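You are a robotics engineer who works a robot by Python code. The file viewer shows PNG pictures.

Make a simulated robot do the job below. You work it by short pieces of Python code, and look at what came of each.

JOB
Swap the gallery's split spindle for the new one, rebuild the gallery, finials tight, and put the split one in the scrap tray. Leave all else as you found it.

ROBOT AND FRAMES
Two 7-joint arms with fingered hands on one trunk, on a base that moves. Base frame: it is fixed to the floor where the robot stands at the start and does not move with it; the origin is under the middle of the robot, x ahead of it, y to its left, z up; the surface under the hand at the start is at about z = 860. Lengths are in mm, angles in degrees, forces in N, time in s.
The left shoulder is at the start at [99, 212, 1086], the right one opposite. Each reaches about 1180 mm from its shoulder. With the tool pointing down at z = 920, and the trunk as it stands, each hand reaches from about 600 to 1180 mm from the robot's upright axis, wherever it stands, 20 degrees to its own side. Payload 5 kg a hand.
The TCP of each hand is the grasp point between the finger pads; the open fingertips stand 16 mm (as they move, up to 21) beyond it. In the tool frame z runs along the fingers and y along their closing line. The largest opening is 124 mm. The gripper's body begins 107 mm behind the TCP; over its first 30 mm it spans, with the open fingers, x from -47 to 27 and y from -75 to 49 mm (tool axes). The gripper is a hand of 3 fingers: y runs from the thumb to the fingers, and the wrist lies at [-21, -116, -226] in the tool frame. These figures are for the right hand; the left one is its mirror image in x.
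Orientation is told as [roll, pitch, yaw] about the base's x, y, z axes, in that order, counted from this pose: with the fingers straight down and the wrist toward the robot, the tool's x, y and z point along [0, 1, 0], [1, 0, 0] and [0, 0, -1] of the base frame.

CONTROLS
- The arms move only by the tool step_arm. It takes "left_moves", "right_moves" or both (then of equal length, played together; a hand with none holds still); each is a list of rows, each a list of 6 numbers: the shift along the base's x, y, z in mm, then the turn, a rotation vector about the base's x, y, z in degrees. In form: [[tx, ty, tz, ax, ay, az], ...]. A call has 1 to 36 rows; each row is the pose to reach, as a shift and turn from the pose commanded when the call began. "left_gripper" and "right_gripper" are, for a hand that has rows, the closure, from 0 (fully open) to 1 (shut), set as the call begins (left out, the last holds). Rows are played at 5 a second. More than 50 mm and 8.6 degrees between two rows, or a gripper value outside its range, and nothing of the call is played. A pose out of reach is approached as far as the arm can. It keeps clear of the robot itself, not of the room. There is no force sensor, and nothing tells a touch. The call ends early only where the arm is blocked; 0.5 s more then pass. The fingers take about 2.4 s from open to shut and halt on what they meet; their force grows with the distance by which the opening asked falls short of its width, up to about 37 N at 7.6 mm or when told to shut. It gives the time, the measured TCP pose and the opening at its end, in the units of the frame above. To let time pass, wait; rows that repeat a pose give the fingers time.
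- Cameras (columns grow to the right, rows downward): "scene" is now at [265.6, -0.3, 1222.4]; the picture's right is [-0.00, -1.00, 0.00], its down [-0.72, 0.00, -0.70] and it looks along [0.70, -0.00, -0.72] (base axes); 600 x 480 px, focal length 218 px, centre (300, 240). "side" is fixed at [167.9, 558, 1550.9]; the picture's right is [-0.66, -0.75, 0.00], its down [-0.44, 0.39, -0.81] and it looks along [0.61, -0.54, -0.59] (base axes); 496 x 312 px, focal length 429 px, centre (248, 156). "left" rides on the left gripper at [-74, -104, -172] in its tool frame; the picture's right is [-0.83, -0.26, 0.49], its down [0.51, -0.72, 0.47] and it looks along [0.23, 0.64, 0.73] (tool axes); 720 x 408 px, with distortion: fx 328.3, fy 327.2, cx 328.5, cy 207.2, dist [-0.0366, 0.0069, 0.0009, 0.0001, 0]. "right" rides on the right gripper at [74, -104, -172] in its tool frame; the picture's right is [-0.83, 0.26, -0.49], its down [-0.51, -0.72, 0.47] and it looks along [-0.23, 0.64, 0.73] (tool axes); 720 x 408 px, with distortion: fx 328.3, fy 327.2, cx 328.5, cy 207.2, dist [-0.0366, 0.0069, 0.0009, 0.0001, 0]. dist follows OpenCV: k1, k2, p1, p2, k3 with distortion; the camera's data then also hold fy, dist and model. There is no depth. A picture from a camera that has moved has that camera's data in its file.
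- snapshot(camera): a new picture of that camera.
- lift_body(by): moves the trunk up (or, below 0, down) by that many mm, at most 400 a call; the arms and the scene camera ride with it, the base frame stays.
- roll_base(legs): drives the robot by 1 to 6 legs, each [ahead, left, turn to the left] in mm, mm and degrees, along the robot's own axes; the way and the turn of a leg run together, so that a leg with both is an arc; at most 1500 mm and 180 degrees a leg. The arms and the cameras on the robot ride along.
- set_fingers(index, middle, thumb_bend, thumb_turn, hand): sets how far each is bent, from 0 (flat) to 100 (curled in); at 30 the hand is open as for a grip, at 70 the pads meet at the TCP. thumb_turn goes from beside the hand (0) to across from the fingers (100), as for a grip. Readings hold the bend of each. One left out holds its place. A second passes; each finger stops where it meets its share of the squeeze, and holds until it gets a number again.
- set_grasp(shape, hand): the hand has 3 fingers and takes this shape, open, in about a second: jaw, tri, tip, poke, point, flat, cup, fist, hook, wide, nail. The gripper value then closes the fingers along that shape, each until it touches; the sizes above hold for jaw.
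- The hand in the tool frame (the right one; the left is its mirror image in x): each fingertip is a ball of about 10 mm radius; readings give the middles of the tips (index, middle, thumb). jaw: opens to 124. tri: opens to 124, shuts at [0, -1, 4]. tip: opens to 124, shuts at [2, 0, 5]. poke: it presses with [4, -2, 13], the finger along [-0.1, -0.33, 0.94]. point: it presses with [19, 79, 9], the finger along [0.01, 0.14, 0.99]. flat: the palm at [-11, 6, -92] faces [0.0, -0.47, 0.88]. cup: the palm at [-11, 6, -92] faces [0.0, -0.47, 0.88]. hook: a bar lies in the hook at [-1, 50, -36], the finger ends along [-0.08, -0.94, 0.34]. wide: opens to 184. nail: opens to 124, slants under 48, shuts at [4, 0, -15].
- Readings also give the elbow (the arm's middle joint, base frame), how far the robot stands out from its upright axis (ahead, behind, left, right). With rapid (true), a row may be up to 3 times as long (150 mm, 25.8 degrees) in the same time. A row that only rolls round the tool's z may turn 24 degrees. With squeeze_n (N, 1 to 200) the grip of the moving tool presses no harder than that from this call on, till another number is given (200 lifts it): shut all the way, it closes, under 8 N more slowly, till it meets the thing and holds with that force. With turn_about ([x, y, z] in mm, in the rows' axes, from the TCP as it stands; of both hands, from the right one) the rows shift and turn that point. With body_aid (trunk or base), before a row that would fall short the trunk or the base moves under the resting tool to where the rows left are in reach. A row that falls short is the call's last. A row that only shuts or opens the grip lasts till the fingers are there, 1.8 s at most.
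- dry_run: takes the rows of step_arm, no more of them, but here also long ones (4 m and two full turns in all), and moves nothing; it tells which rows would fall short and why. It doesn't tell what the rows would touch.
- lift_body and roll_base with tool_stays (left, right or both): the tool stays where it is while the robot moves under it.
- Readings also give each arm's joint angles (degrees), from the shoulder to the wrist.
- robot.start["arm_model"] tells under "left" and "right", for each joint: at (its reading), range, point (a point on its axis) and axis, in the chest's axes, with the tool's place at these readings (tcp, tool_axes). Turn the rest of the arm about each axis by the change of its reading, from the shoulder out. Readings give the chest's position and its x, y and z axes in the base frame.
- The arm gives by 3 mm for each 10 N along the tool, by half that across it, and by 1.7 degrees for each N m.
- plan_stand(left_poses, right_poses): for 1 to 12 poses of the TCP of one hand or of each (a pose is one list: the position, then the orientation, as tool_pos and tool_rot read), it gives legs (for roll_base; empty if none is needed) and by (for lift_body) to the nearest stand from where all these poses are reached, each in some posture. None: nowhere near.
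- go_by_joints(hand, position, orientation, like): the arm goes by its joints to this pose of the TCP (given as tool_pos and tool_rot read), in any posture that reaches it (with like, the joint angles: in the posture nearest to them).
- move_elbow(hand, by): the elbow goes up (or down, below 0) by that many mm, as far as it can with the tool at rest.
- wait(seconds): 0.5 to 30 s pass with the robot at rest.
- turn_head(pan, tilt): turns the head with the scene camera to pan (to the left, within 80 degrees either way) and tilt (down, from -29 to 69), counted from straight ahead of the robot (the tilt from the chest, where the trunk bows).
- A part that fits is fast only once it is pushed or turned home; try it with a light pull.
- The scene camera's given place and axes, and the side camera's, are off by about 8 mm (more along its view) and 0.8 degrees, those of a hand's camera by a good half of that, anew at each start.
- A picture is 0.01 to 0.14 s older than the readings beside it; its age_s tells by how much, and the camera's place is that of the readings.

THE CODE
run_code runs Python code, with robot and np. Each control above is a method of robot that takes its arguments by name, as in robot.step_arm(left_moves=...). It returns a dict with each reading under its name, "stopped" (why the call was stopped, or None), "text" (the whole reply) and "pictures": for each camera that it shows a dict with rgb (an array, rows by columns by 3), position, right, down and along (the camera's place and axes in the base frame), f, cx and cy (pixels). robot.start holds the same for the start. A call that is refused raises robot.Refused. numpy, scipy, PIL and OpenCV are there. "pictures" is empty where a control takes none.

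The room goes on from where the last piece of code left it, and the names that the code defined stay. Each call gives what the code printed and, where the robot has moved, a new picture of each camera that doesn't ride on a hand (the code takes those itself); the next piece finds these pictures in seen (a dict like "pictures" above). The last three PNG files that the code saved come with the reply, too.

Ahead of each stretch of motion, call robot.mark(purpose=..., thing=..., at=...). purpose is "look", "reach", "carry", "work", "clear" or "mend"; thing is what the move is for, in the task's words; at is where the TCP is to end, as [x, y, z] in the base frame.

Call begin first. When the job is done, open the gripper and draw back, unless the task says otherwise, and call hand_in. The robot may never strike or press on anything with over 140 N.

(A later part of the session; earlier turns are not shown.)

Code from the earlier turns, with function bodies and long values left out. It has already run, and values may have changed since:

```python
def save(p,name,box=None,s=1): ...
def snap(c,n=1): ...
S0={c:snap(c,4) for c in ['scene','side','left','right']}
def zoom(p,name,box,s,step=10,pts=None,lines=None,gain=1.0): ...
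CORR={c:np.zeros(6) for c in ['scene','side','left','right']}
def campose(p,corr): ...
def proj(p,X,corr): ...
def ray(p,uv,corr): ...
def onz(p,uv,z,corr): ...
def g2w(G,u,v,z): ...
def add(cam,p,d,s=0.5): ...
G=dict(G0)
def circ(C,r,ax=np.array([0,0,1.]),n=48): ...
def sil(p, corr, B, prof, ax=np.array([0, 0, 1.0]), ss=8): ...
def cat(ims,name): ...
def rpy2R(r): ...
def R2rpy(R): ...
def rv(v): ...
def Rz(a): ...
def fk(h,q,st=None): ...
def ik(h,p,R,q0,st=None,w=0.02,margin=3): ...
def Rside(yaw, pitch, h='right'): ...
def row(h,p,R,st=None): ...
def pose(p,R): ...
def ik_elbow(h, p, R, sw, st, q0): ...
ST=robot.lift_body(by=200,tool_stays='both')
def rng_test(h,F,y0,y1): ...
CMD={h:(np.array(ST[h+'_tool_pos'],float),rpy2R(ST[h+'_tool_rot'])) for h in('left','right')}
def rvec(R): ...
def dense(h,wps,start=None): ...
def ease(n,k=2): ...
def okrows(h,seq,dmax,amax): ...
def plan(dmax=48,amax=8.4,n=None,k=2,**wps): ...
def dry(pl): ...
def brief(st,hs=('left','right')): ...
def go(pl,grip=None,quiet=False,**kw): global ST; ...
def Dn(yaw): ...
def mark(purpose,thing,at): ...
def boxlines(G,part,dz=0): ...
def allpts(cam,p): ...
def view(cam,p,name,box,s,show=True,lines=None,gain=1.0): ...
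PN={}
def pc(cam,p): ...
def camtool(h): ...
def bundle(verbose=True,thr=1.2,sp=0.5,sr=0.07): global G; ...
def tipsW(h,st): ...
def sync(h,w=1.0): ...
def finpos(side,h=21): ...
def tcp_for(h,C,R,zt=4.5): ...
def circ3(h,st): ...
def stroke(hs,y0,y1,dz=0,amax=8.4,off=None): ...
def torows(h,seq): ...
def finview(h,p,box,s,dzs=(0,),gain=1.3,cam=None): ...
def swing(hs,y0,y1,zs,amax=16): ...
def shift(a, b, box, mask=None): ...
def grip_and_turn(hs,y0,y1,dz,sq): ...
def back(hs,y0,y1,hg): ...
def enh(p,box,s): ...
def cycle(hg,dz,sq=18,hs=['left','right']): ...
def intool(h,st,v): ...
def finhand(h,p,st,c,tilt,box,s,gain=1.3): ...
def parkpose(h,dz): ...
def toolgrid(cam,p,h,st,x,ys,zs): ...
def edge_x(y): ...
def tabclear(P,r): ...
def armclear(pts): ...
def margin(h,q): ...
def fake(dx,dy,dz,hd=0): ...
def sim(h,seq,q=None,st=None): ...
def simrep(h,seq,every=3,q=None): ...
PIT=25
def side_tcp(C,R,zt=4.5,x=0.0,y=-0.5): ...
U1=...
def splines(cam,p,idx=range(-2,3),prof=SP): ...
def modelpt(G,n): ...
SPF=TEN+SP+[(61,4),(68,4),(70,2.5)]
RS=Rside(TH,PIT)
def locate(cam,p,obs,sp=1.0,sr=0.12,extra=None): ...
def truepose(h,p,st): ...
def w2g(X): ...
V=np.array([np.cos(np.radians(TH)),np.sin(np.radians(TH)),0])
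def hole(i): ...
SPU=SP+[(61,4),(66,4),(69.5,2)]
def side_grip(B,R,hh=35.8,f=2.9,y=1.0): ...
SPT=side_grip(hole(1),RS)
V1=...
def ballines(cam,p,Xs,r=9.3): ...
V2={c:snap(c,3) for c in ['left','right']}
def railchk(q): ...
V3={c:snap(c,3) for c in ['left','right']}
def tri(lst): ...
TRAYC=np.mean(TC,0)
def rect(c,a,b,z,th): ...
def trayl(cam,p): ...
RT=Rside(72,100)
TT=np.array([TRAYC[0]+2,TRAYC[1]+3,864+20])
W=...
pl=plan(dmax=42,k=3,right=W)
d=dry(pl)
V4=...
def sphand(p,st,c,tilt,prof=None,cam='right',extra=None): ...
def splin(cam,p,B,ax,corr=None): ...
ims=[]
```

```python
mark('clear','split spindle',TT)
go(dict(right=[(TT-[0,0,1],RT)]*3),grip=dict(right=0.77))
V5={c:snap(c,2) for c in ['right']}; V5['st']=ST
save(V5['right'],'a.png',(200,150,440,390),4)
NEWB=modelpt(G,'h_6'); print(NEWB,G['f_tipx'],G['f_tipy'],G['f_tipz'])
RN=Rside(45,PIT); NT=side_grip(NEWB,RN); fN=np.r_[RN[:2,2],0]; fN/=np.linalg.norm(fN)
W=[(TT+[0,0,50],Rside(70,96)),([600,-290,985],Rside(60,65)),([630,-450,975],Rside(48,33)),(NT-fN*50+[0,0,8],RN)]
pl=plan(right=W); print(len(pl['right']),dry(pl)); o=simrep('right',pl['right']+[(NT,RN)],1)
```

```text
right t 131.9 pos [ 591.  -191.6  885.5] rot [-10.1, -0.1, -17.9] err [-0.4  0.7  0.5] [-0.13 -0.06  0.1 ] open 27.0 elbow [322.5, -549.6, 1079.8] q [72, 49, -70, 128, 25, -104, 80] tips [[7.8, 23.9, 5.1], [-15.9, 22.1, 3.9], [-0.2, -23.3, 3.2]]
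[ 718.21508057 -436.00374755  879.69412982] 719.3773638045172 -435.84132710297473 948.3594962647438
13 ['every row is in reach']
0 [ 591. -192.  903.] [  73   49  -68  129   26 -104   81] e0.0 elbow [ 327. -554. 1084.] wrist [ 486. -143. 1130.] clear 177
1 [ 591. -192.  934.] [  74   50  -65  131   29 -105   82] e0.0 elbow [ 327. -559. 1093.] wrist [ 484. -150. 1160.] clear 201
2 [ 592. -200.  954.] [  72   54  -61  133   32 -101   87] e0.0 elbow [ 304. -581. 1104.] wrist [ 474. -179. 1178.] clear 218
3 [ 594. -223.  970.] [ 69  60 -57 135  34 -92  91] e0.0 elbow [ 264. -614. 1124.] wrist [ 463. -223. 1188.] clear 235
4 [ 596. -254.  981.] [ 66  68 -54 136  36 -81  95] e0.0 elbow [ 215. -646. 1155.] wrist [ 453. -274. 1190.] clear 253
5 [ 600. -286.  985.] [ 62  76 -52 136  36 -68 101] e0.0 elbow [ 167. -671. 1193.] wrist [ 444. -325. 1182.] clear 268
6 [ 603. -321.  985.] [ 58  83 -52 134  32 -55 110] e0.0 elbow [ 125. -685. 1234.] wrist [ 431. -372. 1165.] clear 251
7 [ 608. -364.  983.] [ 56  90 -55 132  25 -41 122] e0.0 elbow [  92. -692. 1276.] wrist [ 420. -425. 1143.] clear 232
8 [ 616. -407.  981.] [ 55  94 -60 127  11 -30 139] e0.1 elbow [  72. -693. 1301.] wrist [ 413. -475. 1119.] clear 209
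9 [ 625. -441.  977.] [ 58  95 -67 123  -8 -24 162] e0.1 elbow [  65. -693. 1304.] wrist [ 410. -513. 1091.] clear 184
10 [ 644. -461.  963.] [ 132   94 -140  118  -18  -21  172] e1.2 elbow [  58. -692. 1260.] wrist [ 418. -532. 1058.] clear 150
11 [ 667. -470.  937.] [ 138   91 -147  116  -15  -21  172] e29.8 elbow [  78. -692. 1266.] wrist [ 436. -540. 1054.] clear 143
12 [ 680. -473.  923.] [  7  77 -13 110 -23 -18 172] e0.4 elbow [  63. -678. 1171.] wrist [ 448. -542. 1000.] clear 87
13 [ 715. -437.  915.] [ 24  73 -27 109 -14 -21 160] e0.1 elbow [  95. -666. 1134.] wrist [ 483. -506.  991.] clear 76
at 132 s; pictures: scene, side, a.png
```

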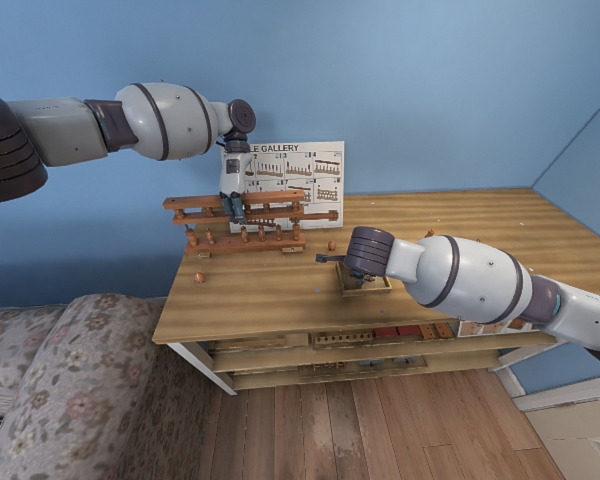

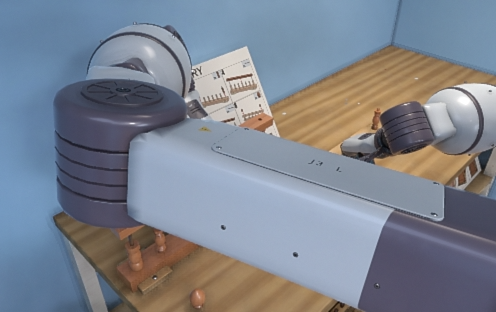

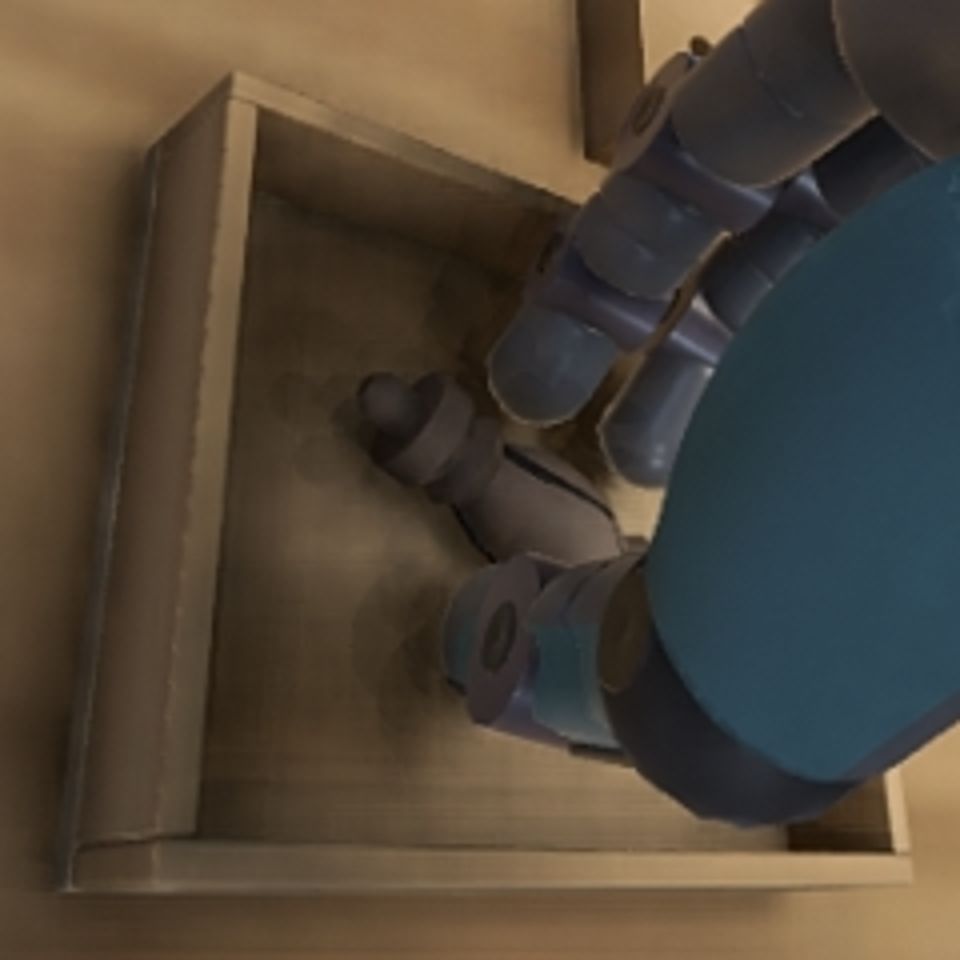

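```python
RN=Rside(8,PIT); NT=side_grip(NEWB,RN); fN=np.r_[RN[:2,2],0]; fN/=np.linalg.norm(fN)
W=[(TT+[0,0,50],Rside(68,95)),([615,-290,990],Rside(40,64)),([645,-415,975],Rside(16,35)),(NT-fN*50+[0,0,10],RN)]
pl=plan(right=W); print(len(pl['right']),dry(pl)); o=simrep('right',pl['right']+[(NT,RN),(NT+[0,0,25],RN)],1)
W2=[(NT+[0,0,25],RN),([690,-380,1000],Rside(16,25)),([672,-150,1020],Rside(40,22)),([660,0,1020],Rside(45,18)),([648,125,1015],Rside(30,16)),([655,205,985],Rside(9,22)),(SPT-V*50+[0,0,22],RS),(SPT+[0,0,17],RS)]
at,Ltot=dense('right',W2,start=(NT,RN)); seq=[at(u*Ltot) for u in np.linspace(0,1,28)]
o=simrep('right',seq,1,q=o[-2][0])
```

```text
14 ['every row is in reach']
0 [ 591. -192.  904.] [  73   49  -68  129   26 -105   82] e0.0 elbow [ 326. -554. 1083.] wrist [ 486. -143. 1130.] clear 177
1 [ 591. -192.  935.] [  73   50  -65  131   30 -106   84] e0.0 elbow [ 327. -558. 1092.] wrist [ 484. -150. 1161.] clear 201
2 [ 593. -198.  954.] [  72   52  -61  133   30 -105   91] e0.0 elbow [ 314. -570. 1094.] wrist [ 474. -165. 1177.] clear 212
3 [ 597. -215.  969.] [  70   55  -58  135   30 -103   97] e0.0 elbow [ 292. -588. 1101.] wrist [ 467. -189. 1187.] clear 224
4 [ 603. -238.  981.] [ 67  59 -54 136  30 -99 103] e0.0 elbow [ 265. -608. 1112.] wrist [ 461. -219. 1191.] clear 233
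5 [ 609. -265.  988.] [ 64  63 -51 136  30 -94 110] e0.0 elbow [ 235. -628. 1126.] wrist [ 456. -250. 1190.] clear 241
6 [ 615. -290.  990.] [ 61  67 -49 136  29 -89 117] e0.0 elbow [ 206. -645. 1141.] wrist [ 450. -277. 1183.] clear 245
7 [ 621. -316.  989.] [ 57  71 -48 137  23 -84 126] e0.0 elbow [ 180. -657. 1154.] wrist [ 438. -297. 1166.] clear 245
8 [ 626. -346.  987.] [ 53  75 -48 136  17 -80 136] e0.0 elbow [ 156. -667. 1169.] wrist [ 429. -319. 1146.] clear 232
9 [ 633. -377.  983.] [ 49  77 -47 135  10 -76 146] e0.0 elbow [ 139. -674. 1181.] wrist [ 424. -339. 1124.] clear 211
10 [ 641. -404.  978.] [ 46  78 -47 133   3 -75 156] e0.0 elbow [ 130. -676. 1184.] wrist [ 423. -354. 1099.] clear 187
11 [ 651. -425.  965.] [ 43  76 -48 130  -5 -75 166] e0.0 elbow [ 129. -672. 1167.] wrist [ 426. -359. 1064.] clear 152
12 [ 661. -437.  939.] [ 41  73 -49 126 -12 -76 171] e0.0 elbow [ 133. -663. 1139.] wrist [ 434. -358. 1023.] clear 110
13 [ 666. -442.  925.] [ 35  69 -43 124 -16 -76 172] e0.0 elbow [ 126. -653. 1109.] wrist [ 438. -357. 1001.] clear 88
14 [ 715. -435.  915.] [ 40  64 -44 117 -15 -74 167] e0.0 elbow [ 154. -631. 1073.] wrist [ 488. -350.  991.] clear 76
15 [ 715. -435.  940.] [ 41  65 -43 119 -13 -75 166] e0.0 elbow [ 155. -636. 1084.] wrist [ 488. -350. 1016.] clear 101
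0 [ 715. -435.  915.] [ 40  64 -44 117 -15 -74 167] e0.0 elbow [ 154. -631. 1073.] wrist [ 488. -350.  991.] clear 76
1 [ 715. -435.  946.] [ 41  65 -43 120 -13 -75 166] e0.0 elbow [ 155. -638. 1088.] wrist [ 486. -352. 1022.] clear 107
2 [ 706. -420.  973.] [ 42  68 -42 124 -10 -74 164] e0.0 elbow [ 151. -647. 1106.] wrist [ 474. -349. 1049.] clear 134
3 [ 694. -394.  994.] [ 42  69 -42 128  -9 -75 163] e0.0 elbow [ 150. -650. 1114.] wrist [ 458. -335. 1070.] clear 155
4 [ 688. -369. 1002.] [ 43  68 -43 130  -9 -74 161] e0.0 elbow [ 152. -649. 1112.] wrist [ 449. -322. 1078.] clear 163
5 [ 685. -342. 1007.] [ 43  67 -43 131  -9 -73 160] e0.0 elbow [ 156. -646. 1106.] wrist [ 443. -309. 1081.] clear 166
6 [ 682. -312. 1011.] [ 44  66 -44 132 -10 -72 158] e0.0 elbow [ 163. -640. 1096.] wrist [ 439. -293. 1084.] clear 169
7 [ 680. -280. 1014.] [ 45  64 -45 133 -10 -72 156] e0.0 elbow [ 172. -632. 1084.] wrist [ 436. -276. 1085.] clear 171
8 [ 678. -247. 1017.] [ 46  62 -47 134 -11 -71 154] e0.0 elbow [ 182. -621. 1070.] wrist [ 433. -257. 1086.] clear 170
9 [ 676. -214. 1019.] [ 48  59 -48 134 -11 -70 152] e0.0 elbow [ 194. -610. 1056.] wrist [ 432. -237. 1086.] clear 164
10 [ 674. -181. 1020.] [ 49  56 -49 134 -11 -70 150] e0.0 elbow [ 206. -597. 1042.] wrist [ 431. -218. 1086.] clear 158
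11 [ 672. -149. 1020.] [ 50  54 -51 134 -12 -69 148] e0.0 elbow [ 217. -584. 1030.] wrist [ 431. -200. 1085.] clear 151
12 [ 670. -118. 1020.] [ 50  50 -52 134 -14 -70 147] e0.0 elbow [ 230. -564. 1011.] wrist [ 429. -174. 1081.] clear 141
13 [ 667.  -87. 1020.] [ 51  47 -54 134 -15 -71 146] e0.0 elbow [ 243. -542.  993.] wrist [ 427. -148. 1078.] clear 132
14 [ 665.  -56. 1020.] [ 51  43 -56 133 -17 -72 145] e0.0 elbow [ 255. -519.  976.] wrist [ 425. -122. 1075.] clear 123
15 [ 662.  -25. 1020.] [ 52  40 -57 132 -19 -73 145] e0.0 elbow [ 266. -495.  961.] wrist [ 423.  -96. 1072.] clear 115
16 [ 659.    6. 1020.] [ 52  36 -59 131 -22 -75 144] e0.0 elbow [ 277. -466.  946.] wrist [ 420.  -65. 1069.] clear 106
17 [ 656.   39. 1019.] [ 52  29 -61 129 -27 -81 143] e0.0 elbow [ 289. -418.  922.] wrist [ 412.  -17. 1066.] clear 97
18 [ 652.   72. 1018.] [ 52  23 -63 126 -33 -87 143] e0.0 elbow [ 298. -368.  904.] wrist [ 405.   31. 1063.] clear 89
19 [ 649.  103. 1017.] [ 52  17 -65 123 -38 -91 144] e0.0 elbow [ 305. -321.  892.] wrist [ 399.   78. 1060.] clear 82
20 [ 648.  129. 1015.] [ 53  12 -66 119 -42 -95 144] e0.0 elbow [ 309. -277.  885.] wrist [ 397.  122. 1057.] clear 75
21 [ 649.  151. 1011.] [  53    6  -67  114  -45 -101  144] e0.0 elbow [ 313. -230.  883.] wrist [ 399.  167. 1059.] clear 68
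22 [ 650.  172. 1004.] [  53    1  -67  109  -48 -105  144] e0.0 elbow [ 315. -187.  885.] wrist [ 404.  210. 1059.] clear 64
23 [652. 190. 995.] [  53   -4  -67  103  -50 -109  145] e0.0 elbow [ 315. -148.  889.] wrist [ 413.  251. 1055.] clear 62
24 [655. 207. 983.] [  54   -8  -67   97  -52 -113  147] e0.0 elbow [ 313. -112.  896.] wrist [ 424.  289. 1049.] clear 62
25 [665. 224. 953.] [  53  -12  -66   89  -52 -113  150] e0.0 elbow [307. -83. 901.] wrist [ 441.  320. 1026.] clear 49
26 [685. 229. 944.] [  54  -13  -64   84  -51 -112  151] e0.0 elbow [312. -70. 908.] wrist [ 464.  331. 1020.] clear 44
27 [721. 230. 942.] [  56  -14  -62   80  -50 -109  153] e0.0 elbow [326. -64. 921.] wrist [ 500.  332. 1018.] clear 46
at 132 s; pictures: scene, side
```

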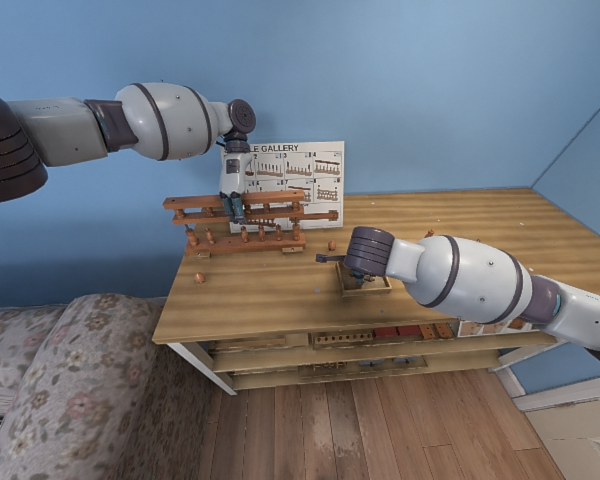

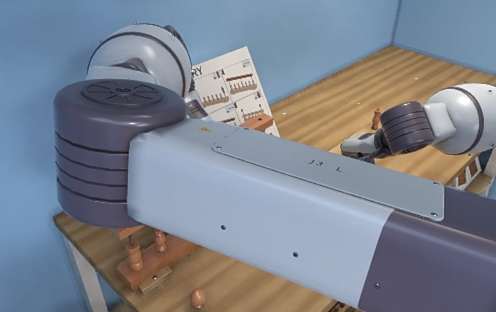

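```python
pl=plan(right=W,amax=8.0); d=dry(pl)
if d==['every row is in reach']:
    mark('reach','new spindle',NT); go(pl)
    X1={c:snap(c,3) for c in ['left','right','side','scene']}; X1['st']=ST; railchk(X1)
    view('right',X1['right'],'a.png',(200,210,380,408),6,gain=1.3,lines=[sil(X1['right'],CORR['right'],NEWB,SPU)])
    zoom(X1['side'],'b.png',(320,80,430,220),7,lines=[sil(X1['side'],CORR['side'],NEWB,SPU)]+ballines('side',X1['side'],tipsW('right',ST)))
```

```text
right t 135.5 pos [ 666.1 -441.1  925.2] rot [64.9, -0.1, -81.7] err [ 0.4  1.3 -0.3] [-0.11  0.08  0.3 ] open 27.5 elbow [123.9, -649.4, 1106.4] q [34, 69, -42, 124, -16, -76, 171] tips [[8.2, 23.8, 5.3], [-16.2, 24.2, 5.9], [0.0, -25.2, 3.8]]
rail [('Lend', [-1.02, 4.72]), ('up2', [1.35, 1.61]), ('up1', [0.79, 0.76]), ('up-1', [-0.92, -0.04]), ('up-2', [-2.87, 0.14])] base [-0.22  0.67]
a.png right {'h_5': (299.6, 357.1), 'h_6': (318.5, 308.2), 'sp_w1': (285.3, 221.0), 'sp_g1': (261.8, 229.5), 'sp_g2': (261.0, 241.0), 'f_tip': (263.0, 259.2)}
at 136 s; pictures: scene, side, a.png, b.png
```

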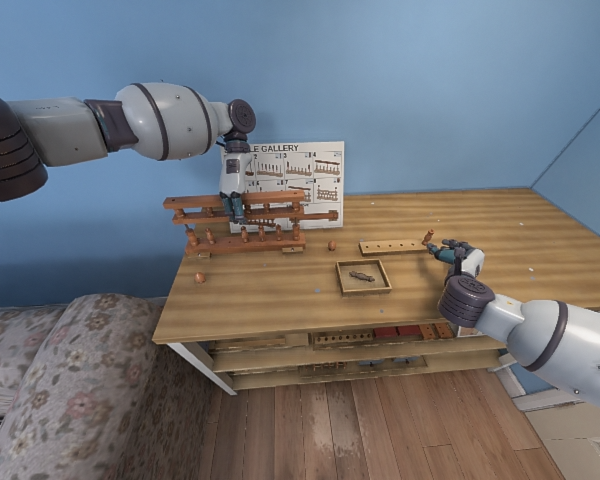

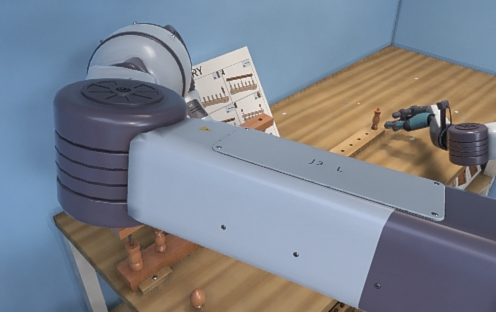

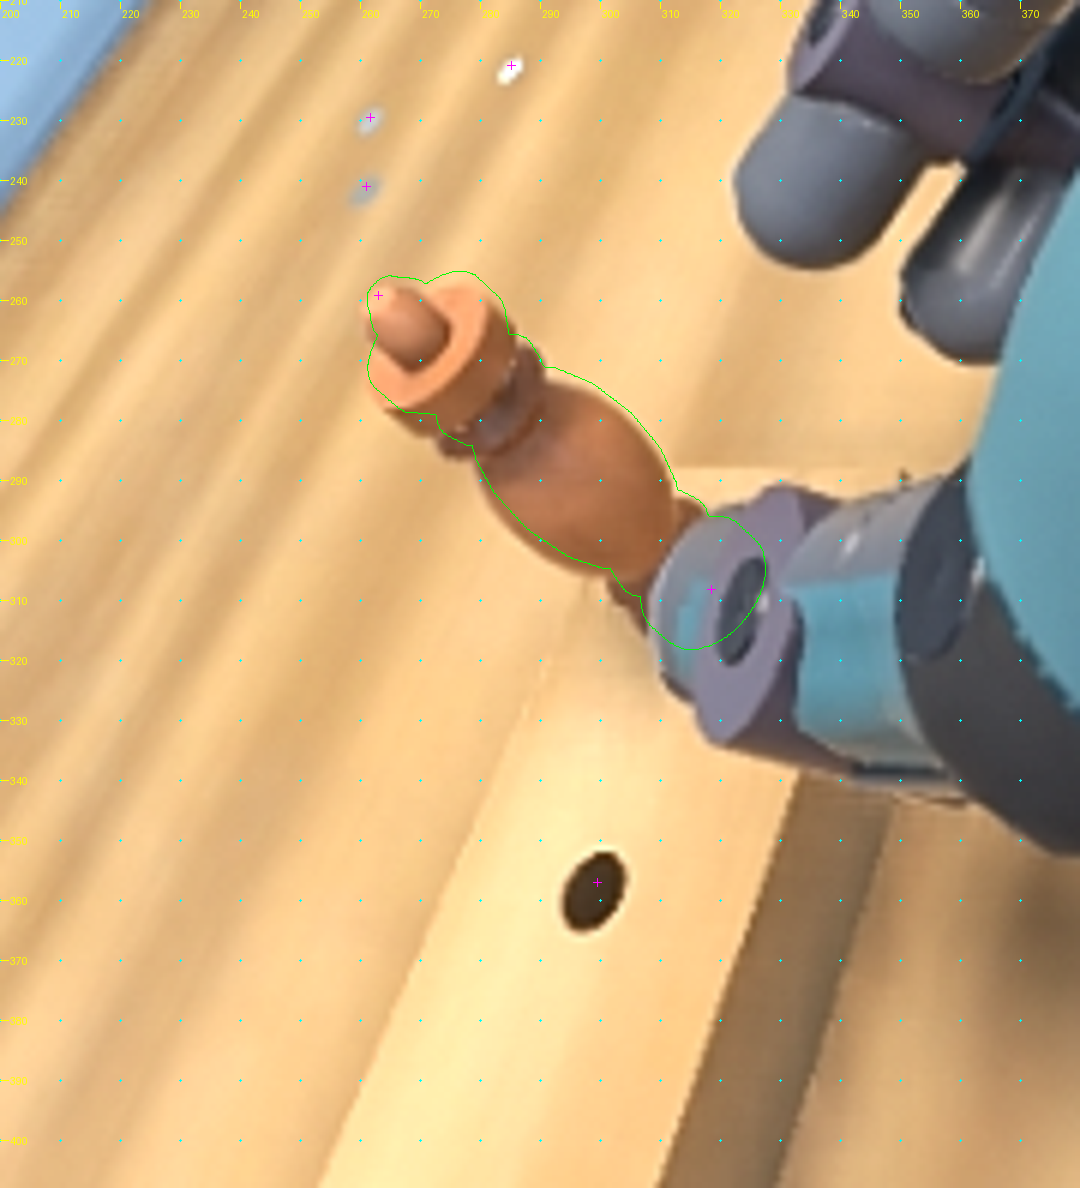

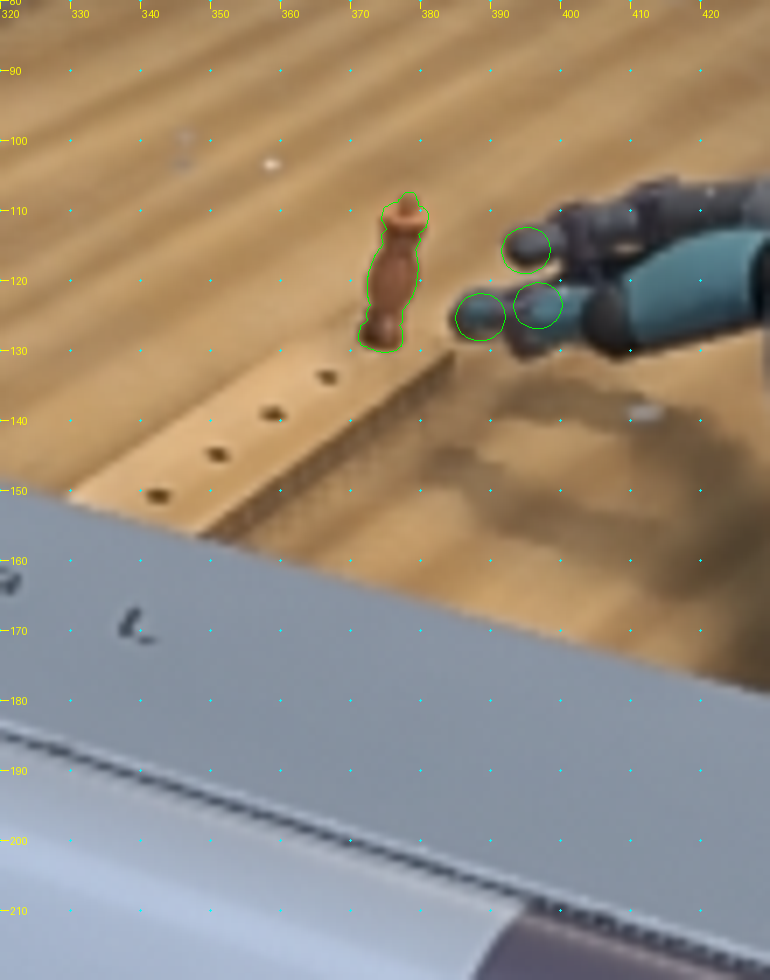

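```python
o={'h_5':(299,358.5),'sp_w1':(285,221.5),'sp_g1':(261.7,229.8),'sp_g2':(260.7,241.8),tuple(NEWB+[0,0,61]):tuple(proj(X1['right'],NEWB+[0,0,61],CORR['right'])[0]+[-0.1,1.9]),tuple(NEWB+[0,0,30]):tuple(proj(X1['right'],NEWB+[0,0,30],CORR['right'])[0]+[-0.6,1.6])}
locate('right',X1['right'],o); tp,tR=truepose('right',X1['right'],X1['st']); print(tp,CMD['right'][0])
CMD['right']=(CMD['right'][0]+0.7*(tp-CMD['right'][0]),CMD['right'][1])
pl=plan(dmax=14,right=[(NT-fN*26+[0,0,1],RN),(NT,RN)]); d=dry(pl); print(len(pl['right']),d)
if d==['every row is in reach']:
    go(pl)
    X2={c:snap(c,3) for c in ['right','side']}; X2['st']=ST
    cat([zoom(q['right'],None,(295,200,375,330),7,gain=g) for q,g in((V1,1.8),(X2,1.3))],'a.png')
    zoom(X2['side'],'b.png',(355,95,405,145),14,lines=[sil(X2['side'],CORR['side'],NEWB,SPU)]+ballines('side',X2['side'],tipsW('right',ST)))
```

```text
res [[0.2, 0.1], [0.1, 0.2], [-0.2, 0.4], [0.1, -0.0], [-0.3, -0.5], [0.2, -0.2]]
[ 665.95666156 -442.07621468  925.62704399] [ 665.69072664 -442.37573652  925.49412982]
6 ['every row is in reach']
right t 137.2 pos [ 715.1 -433.9  916.2] rot [64.8, -0.2, -81.8] err [-0.1  1.5  0.7] [-0.23  0.17  0.2 ] open 27.5 elbow [121.2, -599.0, 1012.2] q [29, 56, -28, 118, -18, -71, 156] tips [[8.2, 23.8, 5.3], [-16.2, 24.2, 5.9], [0.0, -25.2, 3.8]]
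at 137 s; pictures: scene, side, a.png, b.png
```

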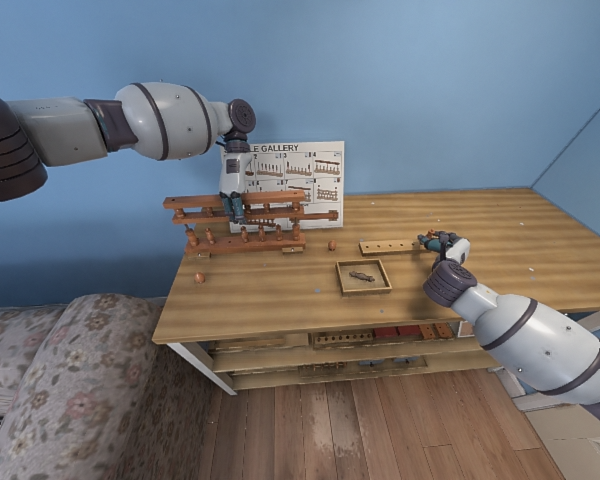

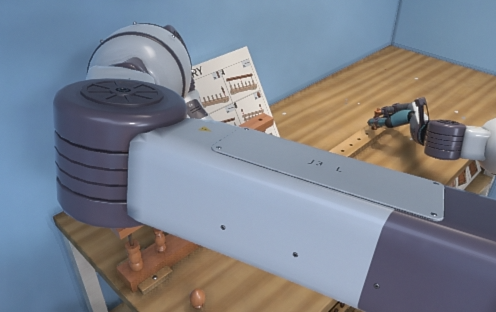

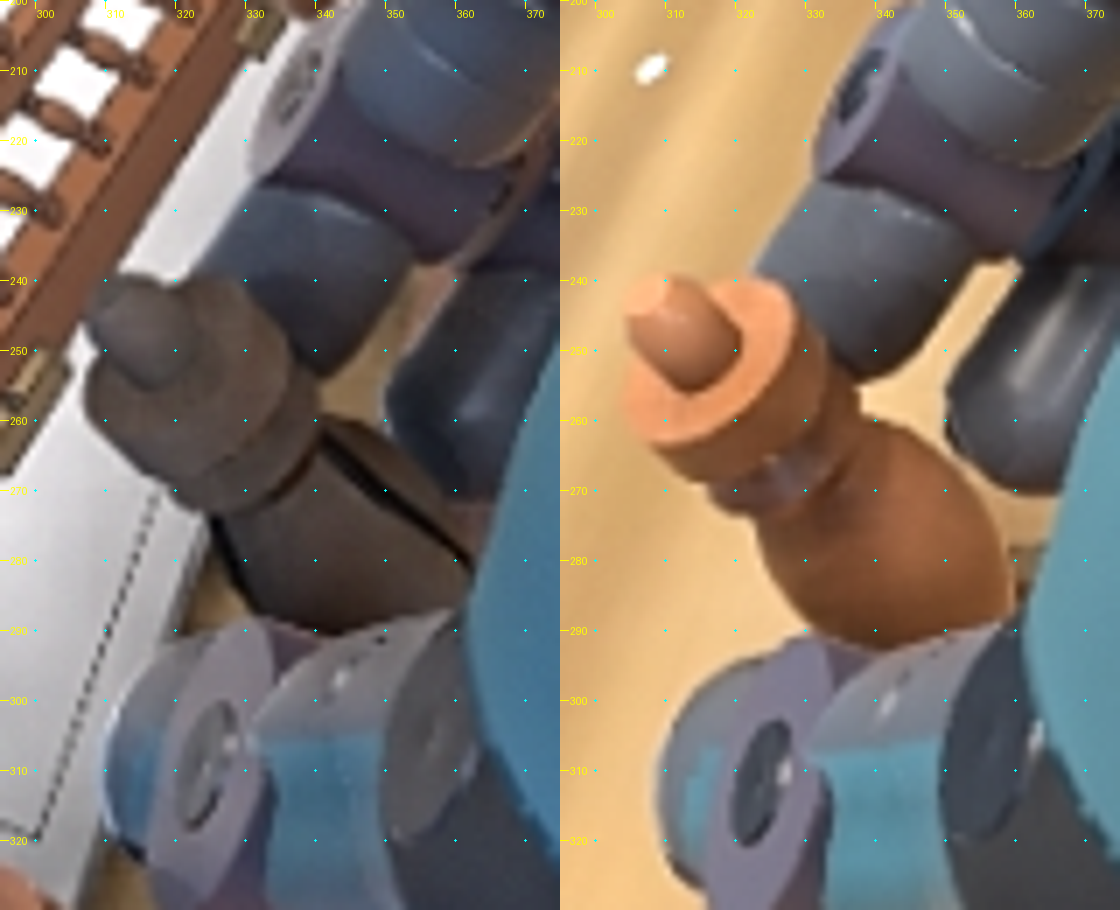

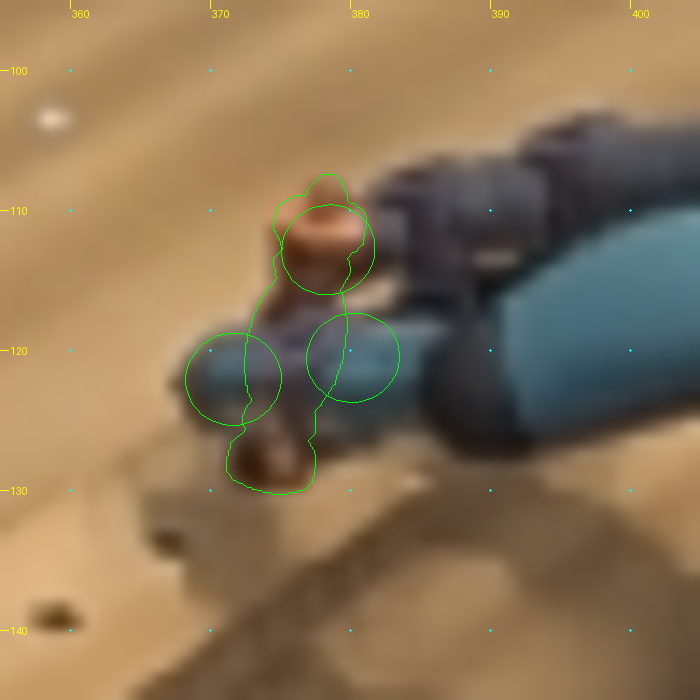

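```python
go(dict(right=[(NT,RN)]*5),grip=dict(right=1),squeeze_n=6)
X3={c:snap(c,2) for c in ['right']}; X3['st']=ST
if ST['right_opening']<17 and ST['right_opening']>8:
    mark('carry','new spindle',NT+[0,0,22])
    go(dict(right=[(NT+[0,0,d],RN) for d in(2,5,9,15,22)]))
X4={c:snap(c,3) for c in ['right','side']}; X4['st']=ST
cat([zoom(q['right'],None,(298,222,368,305),7,gain=1.3) for q in(X2,X3,X4)],'a.png')
zoom(X4['side'],'b.png',(355,90,405,140),14,lines=[sil(X4['side'],CORR['side'],NEWB+[0,0,22],SPF)])
```

```text
right t 138.7 pos [ 715.  -433.4  916. ] rot [65.0, 0.0, -81.9] err [-0.2  2.   0.5] [ 0.  -0.   0.1] open 11.7 elbow [121.2, -599.0, 1012.2] q [29, 56, -28, 118, -18, -71, 156] tips [[9.1, 16.5, 5.2], [-15.3, 18.8, 5.1], [-0.2, -17.3, 4.3]]
right t 140.2 pos [ 716.  -434.2  937. ] rot [64.8, -0.2, -81.8] err [ 0.8  1.2 -0.5] [-0.23  0.17  0.2 ] open 11.5 elbow [110.4, -581.3, 986.4] q [26, 52, -20, 119, -17, -70, 149] tips [[9.1, 16.5, 5.2], [-15.3, 18.8, 5.1], [-0.2, -17.3, 4.3]]
at 140 s; pictures: scene, side, a.png, b.png
```

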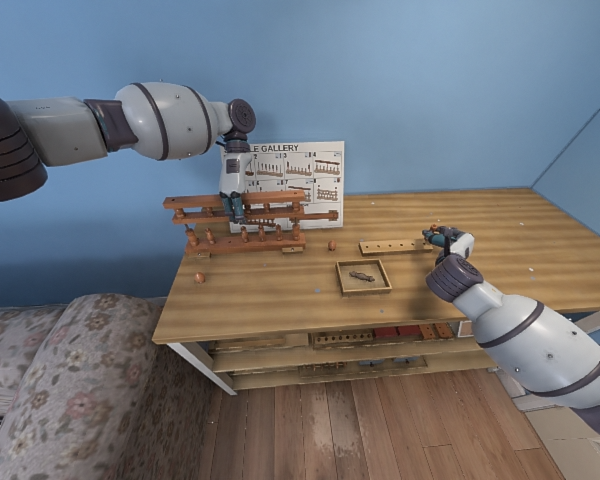

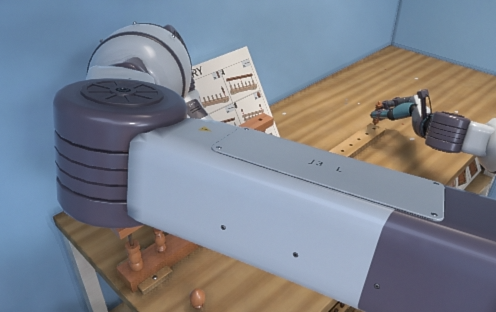

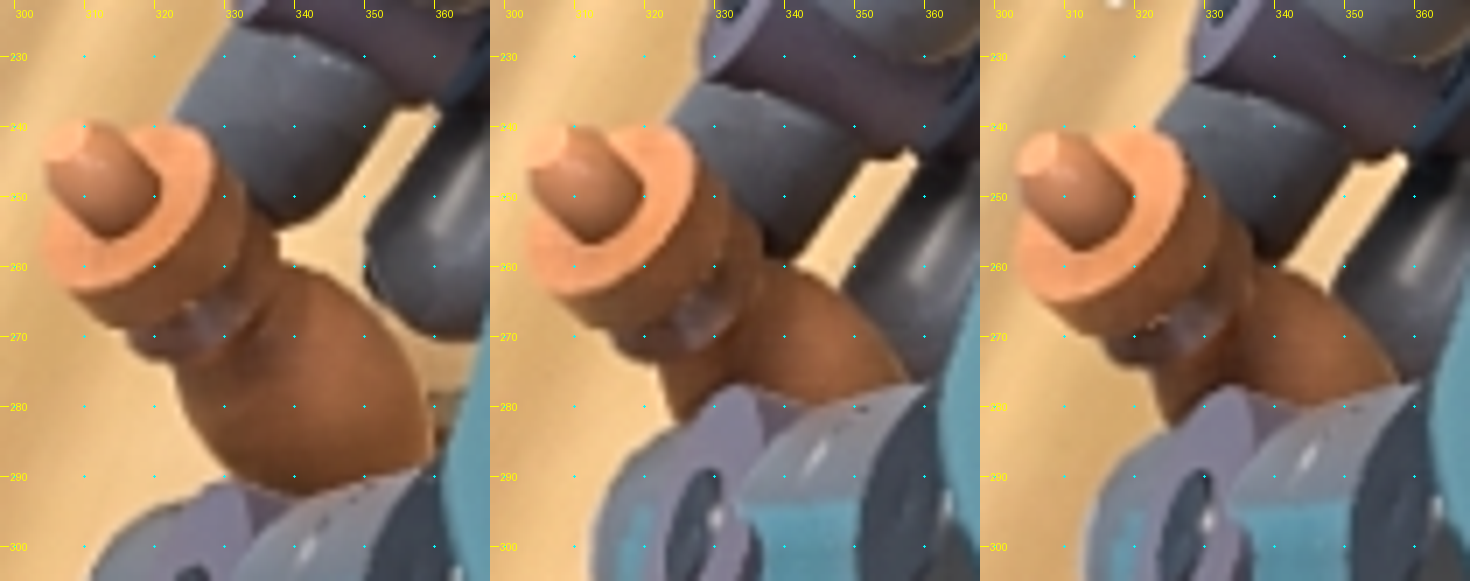

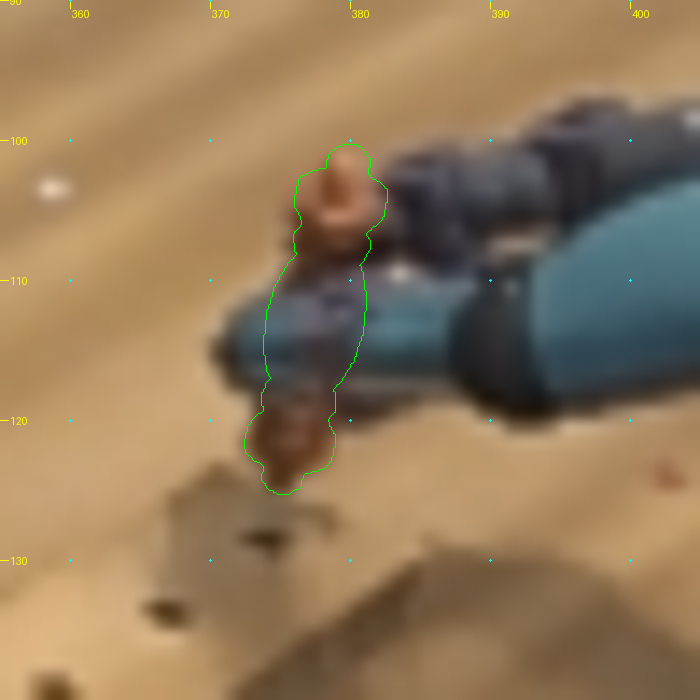

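```python
CMD['right']=(CMD['right'][0]+[0.0,0.5,0.0],CMD['right'][1])
HOV=SPT+[0,0,14]
W2=[([697,-395,995],Rside(14,25)),([675,-150,1020],Rside(36,22)),([660,0,1020],Rside(40,18)),([648,125,1015],Rside(28,17)),([655,205,985],Rside(9,22)),(SPT-V*50+[0,0,24],RS),(SPT-V*16+[0,0,18],RS),(HOV,RS)]
pl=plan(dmax=46,k=4,right=W2); d=dry(pl); print(len(pl['right']),d); o=simrep('right',pl['right'],2)
for p,R in pl['right'][-6:]: print(w2g(p).round(1),R2rpy(R).round(1))
```

```text
24 ['every row is in reach']
0 [ 713. -431.  945.] [ 26  52 -20 120 -16 -71 149] e0.0 elbow [ 109. -583.  987.] wrist [ 484. -349. 1021.] clear 102
2 [ 702. -410.  983.] [ 26  54 -19 125 -12 -72 147] e0.0 elbow [ 110. -596. 1005.] wrist [ 469. -341. 1059.] clear 137
4 [ 691. -357. 1004.] [ 27  54 -21 130 -11 -71 144] e0.0 elbow [ 116. -595. 1005.] wrist [ 451. -314. 1078.] clear 153
6 [ 684. -277. 1014.] [ 31  50 -26 133 -12 -71 140] e0.0 elbow [ 138. -572.  981.] wrist [ 440. -265. 1085.] clear 148
8 [ 678. -189. 1019.] [ 35  45 -32 134 -13 -71 136] e0.0 elbow [ 167. -536.  951.] wrist [ 433. -208. 1086.] clear 135
10 [ 671. -107. 1020.] [ 38  37 -38 134 -18 -72 133] e0.0 elbow [ 192. -486.  918.] wrist [ 427. -147. 1080.] clear 119
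12 [ 663.  -27. 1020.] [ 40  29 -44 132 -24 -74 132] e0.0 elbow [ 213. -423.  886.] wrist [ 419.  -77. 1072.] clear 102
14 [ 654.   55. 1019.] [ 41  17 -51 127 -37 -81 132] e0.0 elbow [ 230. -324.  855.] wrist [ 406.   23. 1067.] clear 88
16 [ 648.  132. 1014.] [ 42   4 -57 118 -50 -89 134] e0.0 elbow [ 240. -217.  845.] wrist [ 398.  136. 1061.] clear 79
18 [652. 190. 995.] [  44   -9  -59  103  -61 -100  138] e0.0 elbow [ 247. -108.  861.] wrist [ 413.  253. 1056.] clear 69
20 [673. 227. 948.] [  46  -17  -57   86  -63 -105  145] e0.0 elbow [251. -41. 885.] wrist [ 452.  329. 1024.] clear 45
22 [713. 230. 941.] [  48  -19  -54   81  -62 -102  147] e0.0 elbow [271. -34. 899.] wrist [ 492.  331. 1017.] clear 39
23 [721. 230. 939.] [  49  -19  -54   80  -61 -101  148] e0.0 elbow [275. -32. 901.] wrist [ 500.  332. 1015.] clear 38
[ 21.6 -73.8 994.8] [ 69.1   0.1 -76.9]
[ 45.3 -66.3 973.1] [ 67.    0.  -82.8]
[ 57.2 -51.3 948.2] [ 65.    0.  -86.3]
[ 57.1 -27.  944.2] [ 65.    0.  -86.3]
[ 57.  -10.7 940.9] [ 65.    0.  -86.3]
[ 57.   -2.9 938.8] [ 65.    0.  -86.3]
at 140 s; pictures: scene, side
```

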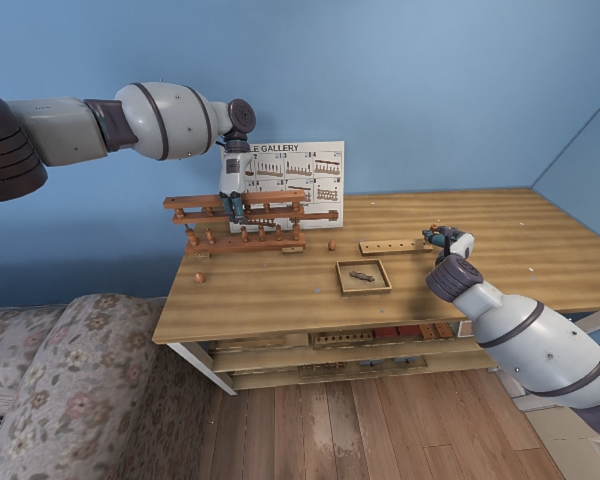

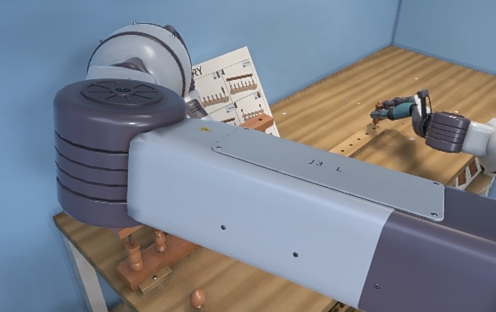

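```python
P0=(SPT-V*62+[0,0,24],RS)
W2=[([697,-395,995],Rside(14,25)),([668,-150,1010],Rside(34,22)),([640,0,1005],Rside(38,19)),([622,120,992],Rside(26,18)),([632,205,968],Rside(9,22)),P0]
pl=plan(dmax=46,k=3,right=W2)
pl['right']+=[(SPT-V*a+[0,0,b],RS) for a,b in[(48,22),(34,20),(21,18),(11,16),(4,14.7),(0,14)]]
d=dry(pl); print(len(pl['right']),d); o=simrep('right',pl['right'],3)
for p,R in pl['right'][-13:-4]: print(w2g(p).round(1),R2rpy(R).round(1))
if d==['every row is in reach']:
    mark('carry','new spindle',SPT); go(pl)
    X5={c:snap(c,4) for c in ['left','right','scene']}; X5['st']=ST; railchk(X5)
    PN[id(X5['left'])]=PN[id(V1['left'])]
    cat([zoom(q['right'],None,(298,222,368,305),7,gain=g) for q,g in((X4,1.3),(X5,1.8),(V3,1.8))],'a.png')
    zoom(X5['left'],'b.png',(390,235,490,320),12,gain=1.6,lines=[sil(X5['left'],pc('left',X5['left']),hole(1)+[0,0,14],SPF),proj(X5['left'],circ(hole(1),4.3),pc('left',X5['left']))])
```

```text
27 ['every row is in reach']
0 [ 712. -430.  948.] [ 26  52 -20 121 -16 -71 149] e0.0 elbow [ 109. -584.  988.] wrist [ 484. -349. 1024.] clear 104
3 [ 692. -373.  999.] [ 27  55 -20 129 -11 -72 145] e0.0 elbow [ 113. -597. 1006.] wrist [ 454. -322. 1073.] clear 150
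6 [ 679. -251. 1008.] [ 32  48 -28 133 -14 -72 140] e0.0 elbow [ 142. -558.  966.] wrist [ 434. -243. 1077.] clear 140
9 [ 664. -123. 1010.] [ 36  38 -38 134 -20 -73 134] e0.0 elbow [ 179. -491.  917.] wrist [ 419. -152. 1072.] clear 120
12 [ 641.   -3. 1005.] [ 38  26 -48 132 -30 -76 133] e0.0 elbow [ 201. -398.  870.] wrist [ 396.  -47. 1059.] clear 101
15 [622. 118. 992.] [ 39   6 -58 120 -52 -89 135] e0.0 elbow [ 211. -234.  835.] wrist [ 372.  123. 1042.] clear 84
18 [635. 210. 965.] [  42  -13  -59   96  -65 -104  141] e0.0 elbow [226. -72. 862.] wrist [ 405.  296. 1032.] clear 62
21 [673. 227. 947.] [  45  -18  -56   86  -65 -104  145] e0.0 elbow [245. -37. 884.] wrist [ 452.  329. 1023.] clear 44
24 [710. 230. 941.] [  47  -19  -54   81  -63 -101  146] e0.0 elbow [264. -31. 896.] wrist [ 489.  331. 1017.] clear 38
26 [721. 230. 939.] [  48  -19  -53   80  -62 -100  147] e0.0 elbow [269. -29. 900.] wrist [ 500.  332. 1015.] clear 38
[ -88.2 -107.8  998. ] [ 71.6  -0.  -59.7]
[ -49.1 -108.9  992.4] [ 72.   -0.  -63.7]
[ -11.9 -105.   985.1] [ 70.5   0.1 -70.4]
[ 22.4 -98.  974.9] [ 68.9   0.1 -77.3]
[ 42.7 -89.7 964.6] [ 67.3   0.  -82.2]
[ 52.7 -74.1 954.5] [ 65.8   0.  -84.9]
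[ 57.  -64.9 948.8] [ 65.    0.  -86.3]
[ 57.  -50.9 946.8] [ 65.    0.  -86.3]
[ 57.  -36.9 944.8] [ 65.    0.  -86.3]
right t 146.0 pos [720.5 229.8 940.4] rot [65.0, -0.2, -86.1] err [-0.4 -0.5  1.6] [-0.2  -0.01  0.17] open 11.5 elbow [378.4, -88.7, 953.4] q [64, -11, -72, 80, -36, -115, 160] tips [[9.1, 16.5, 5.2], [-16.2, 16.8, 4.5], [-0.2, -17.3, 4.3]]
rail [('Lend', [-0.99, 3.89]), ('up2', [0.91, 1.57]), ('up1', [0.63, 0.77]), ('up-1', [-0.73, 0.2]), ('up-2', [-2.03, 0.21])] base [-0.31  0.86]
at 146 s; pictures: scene, side, a.png, b.png
```

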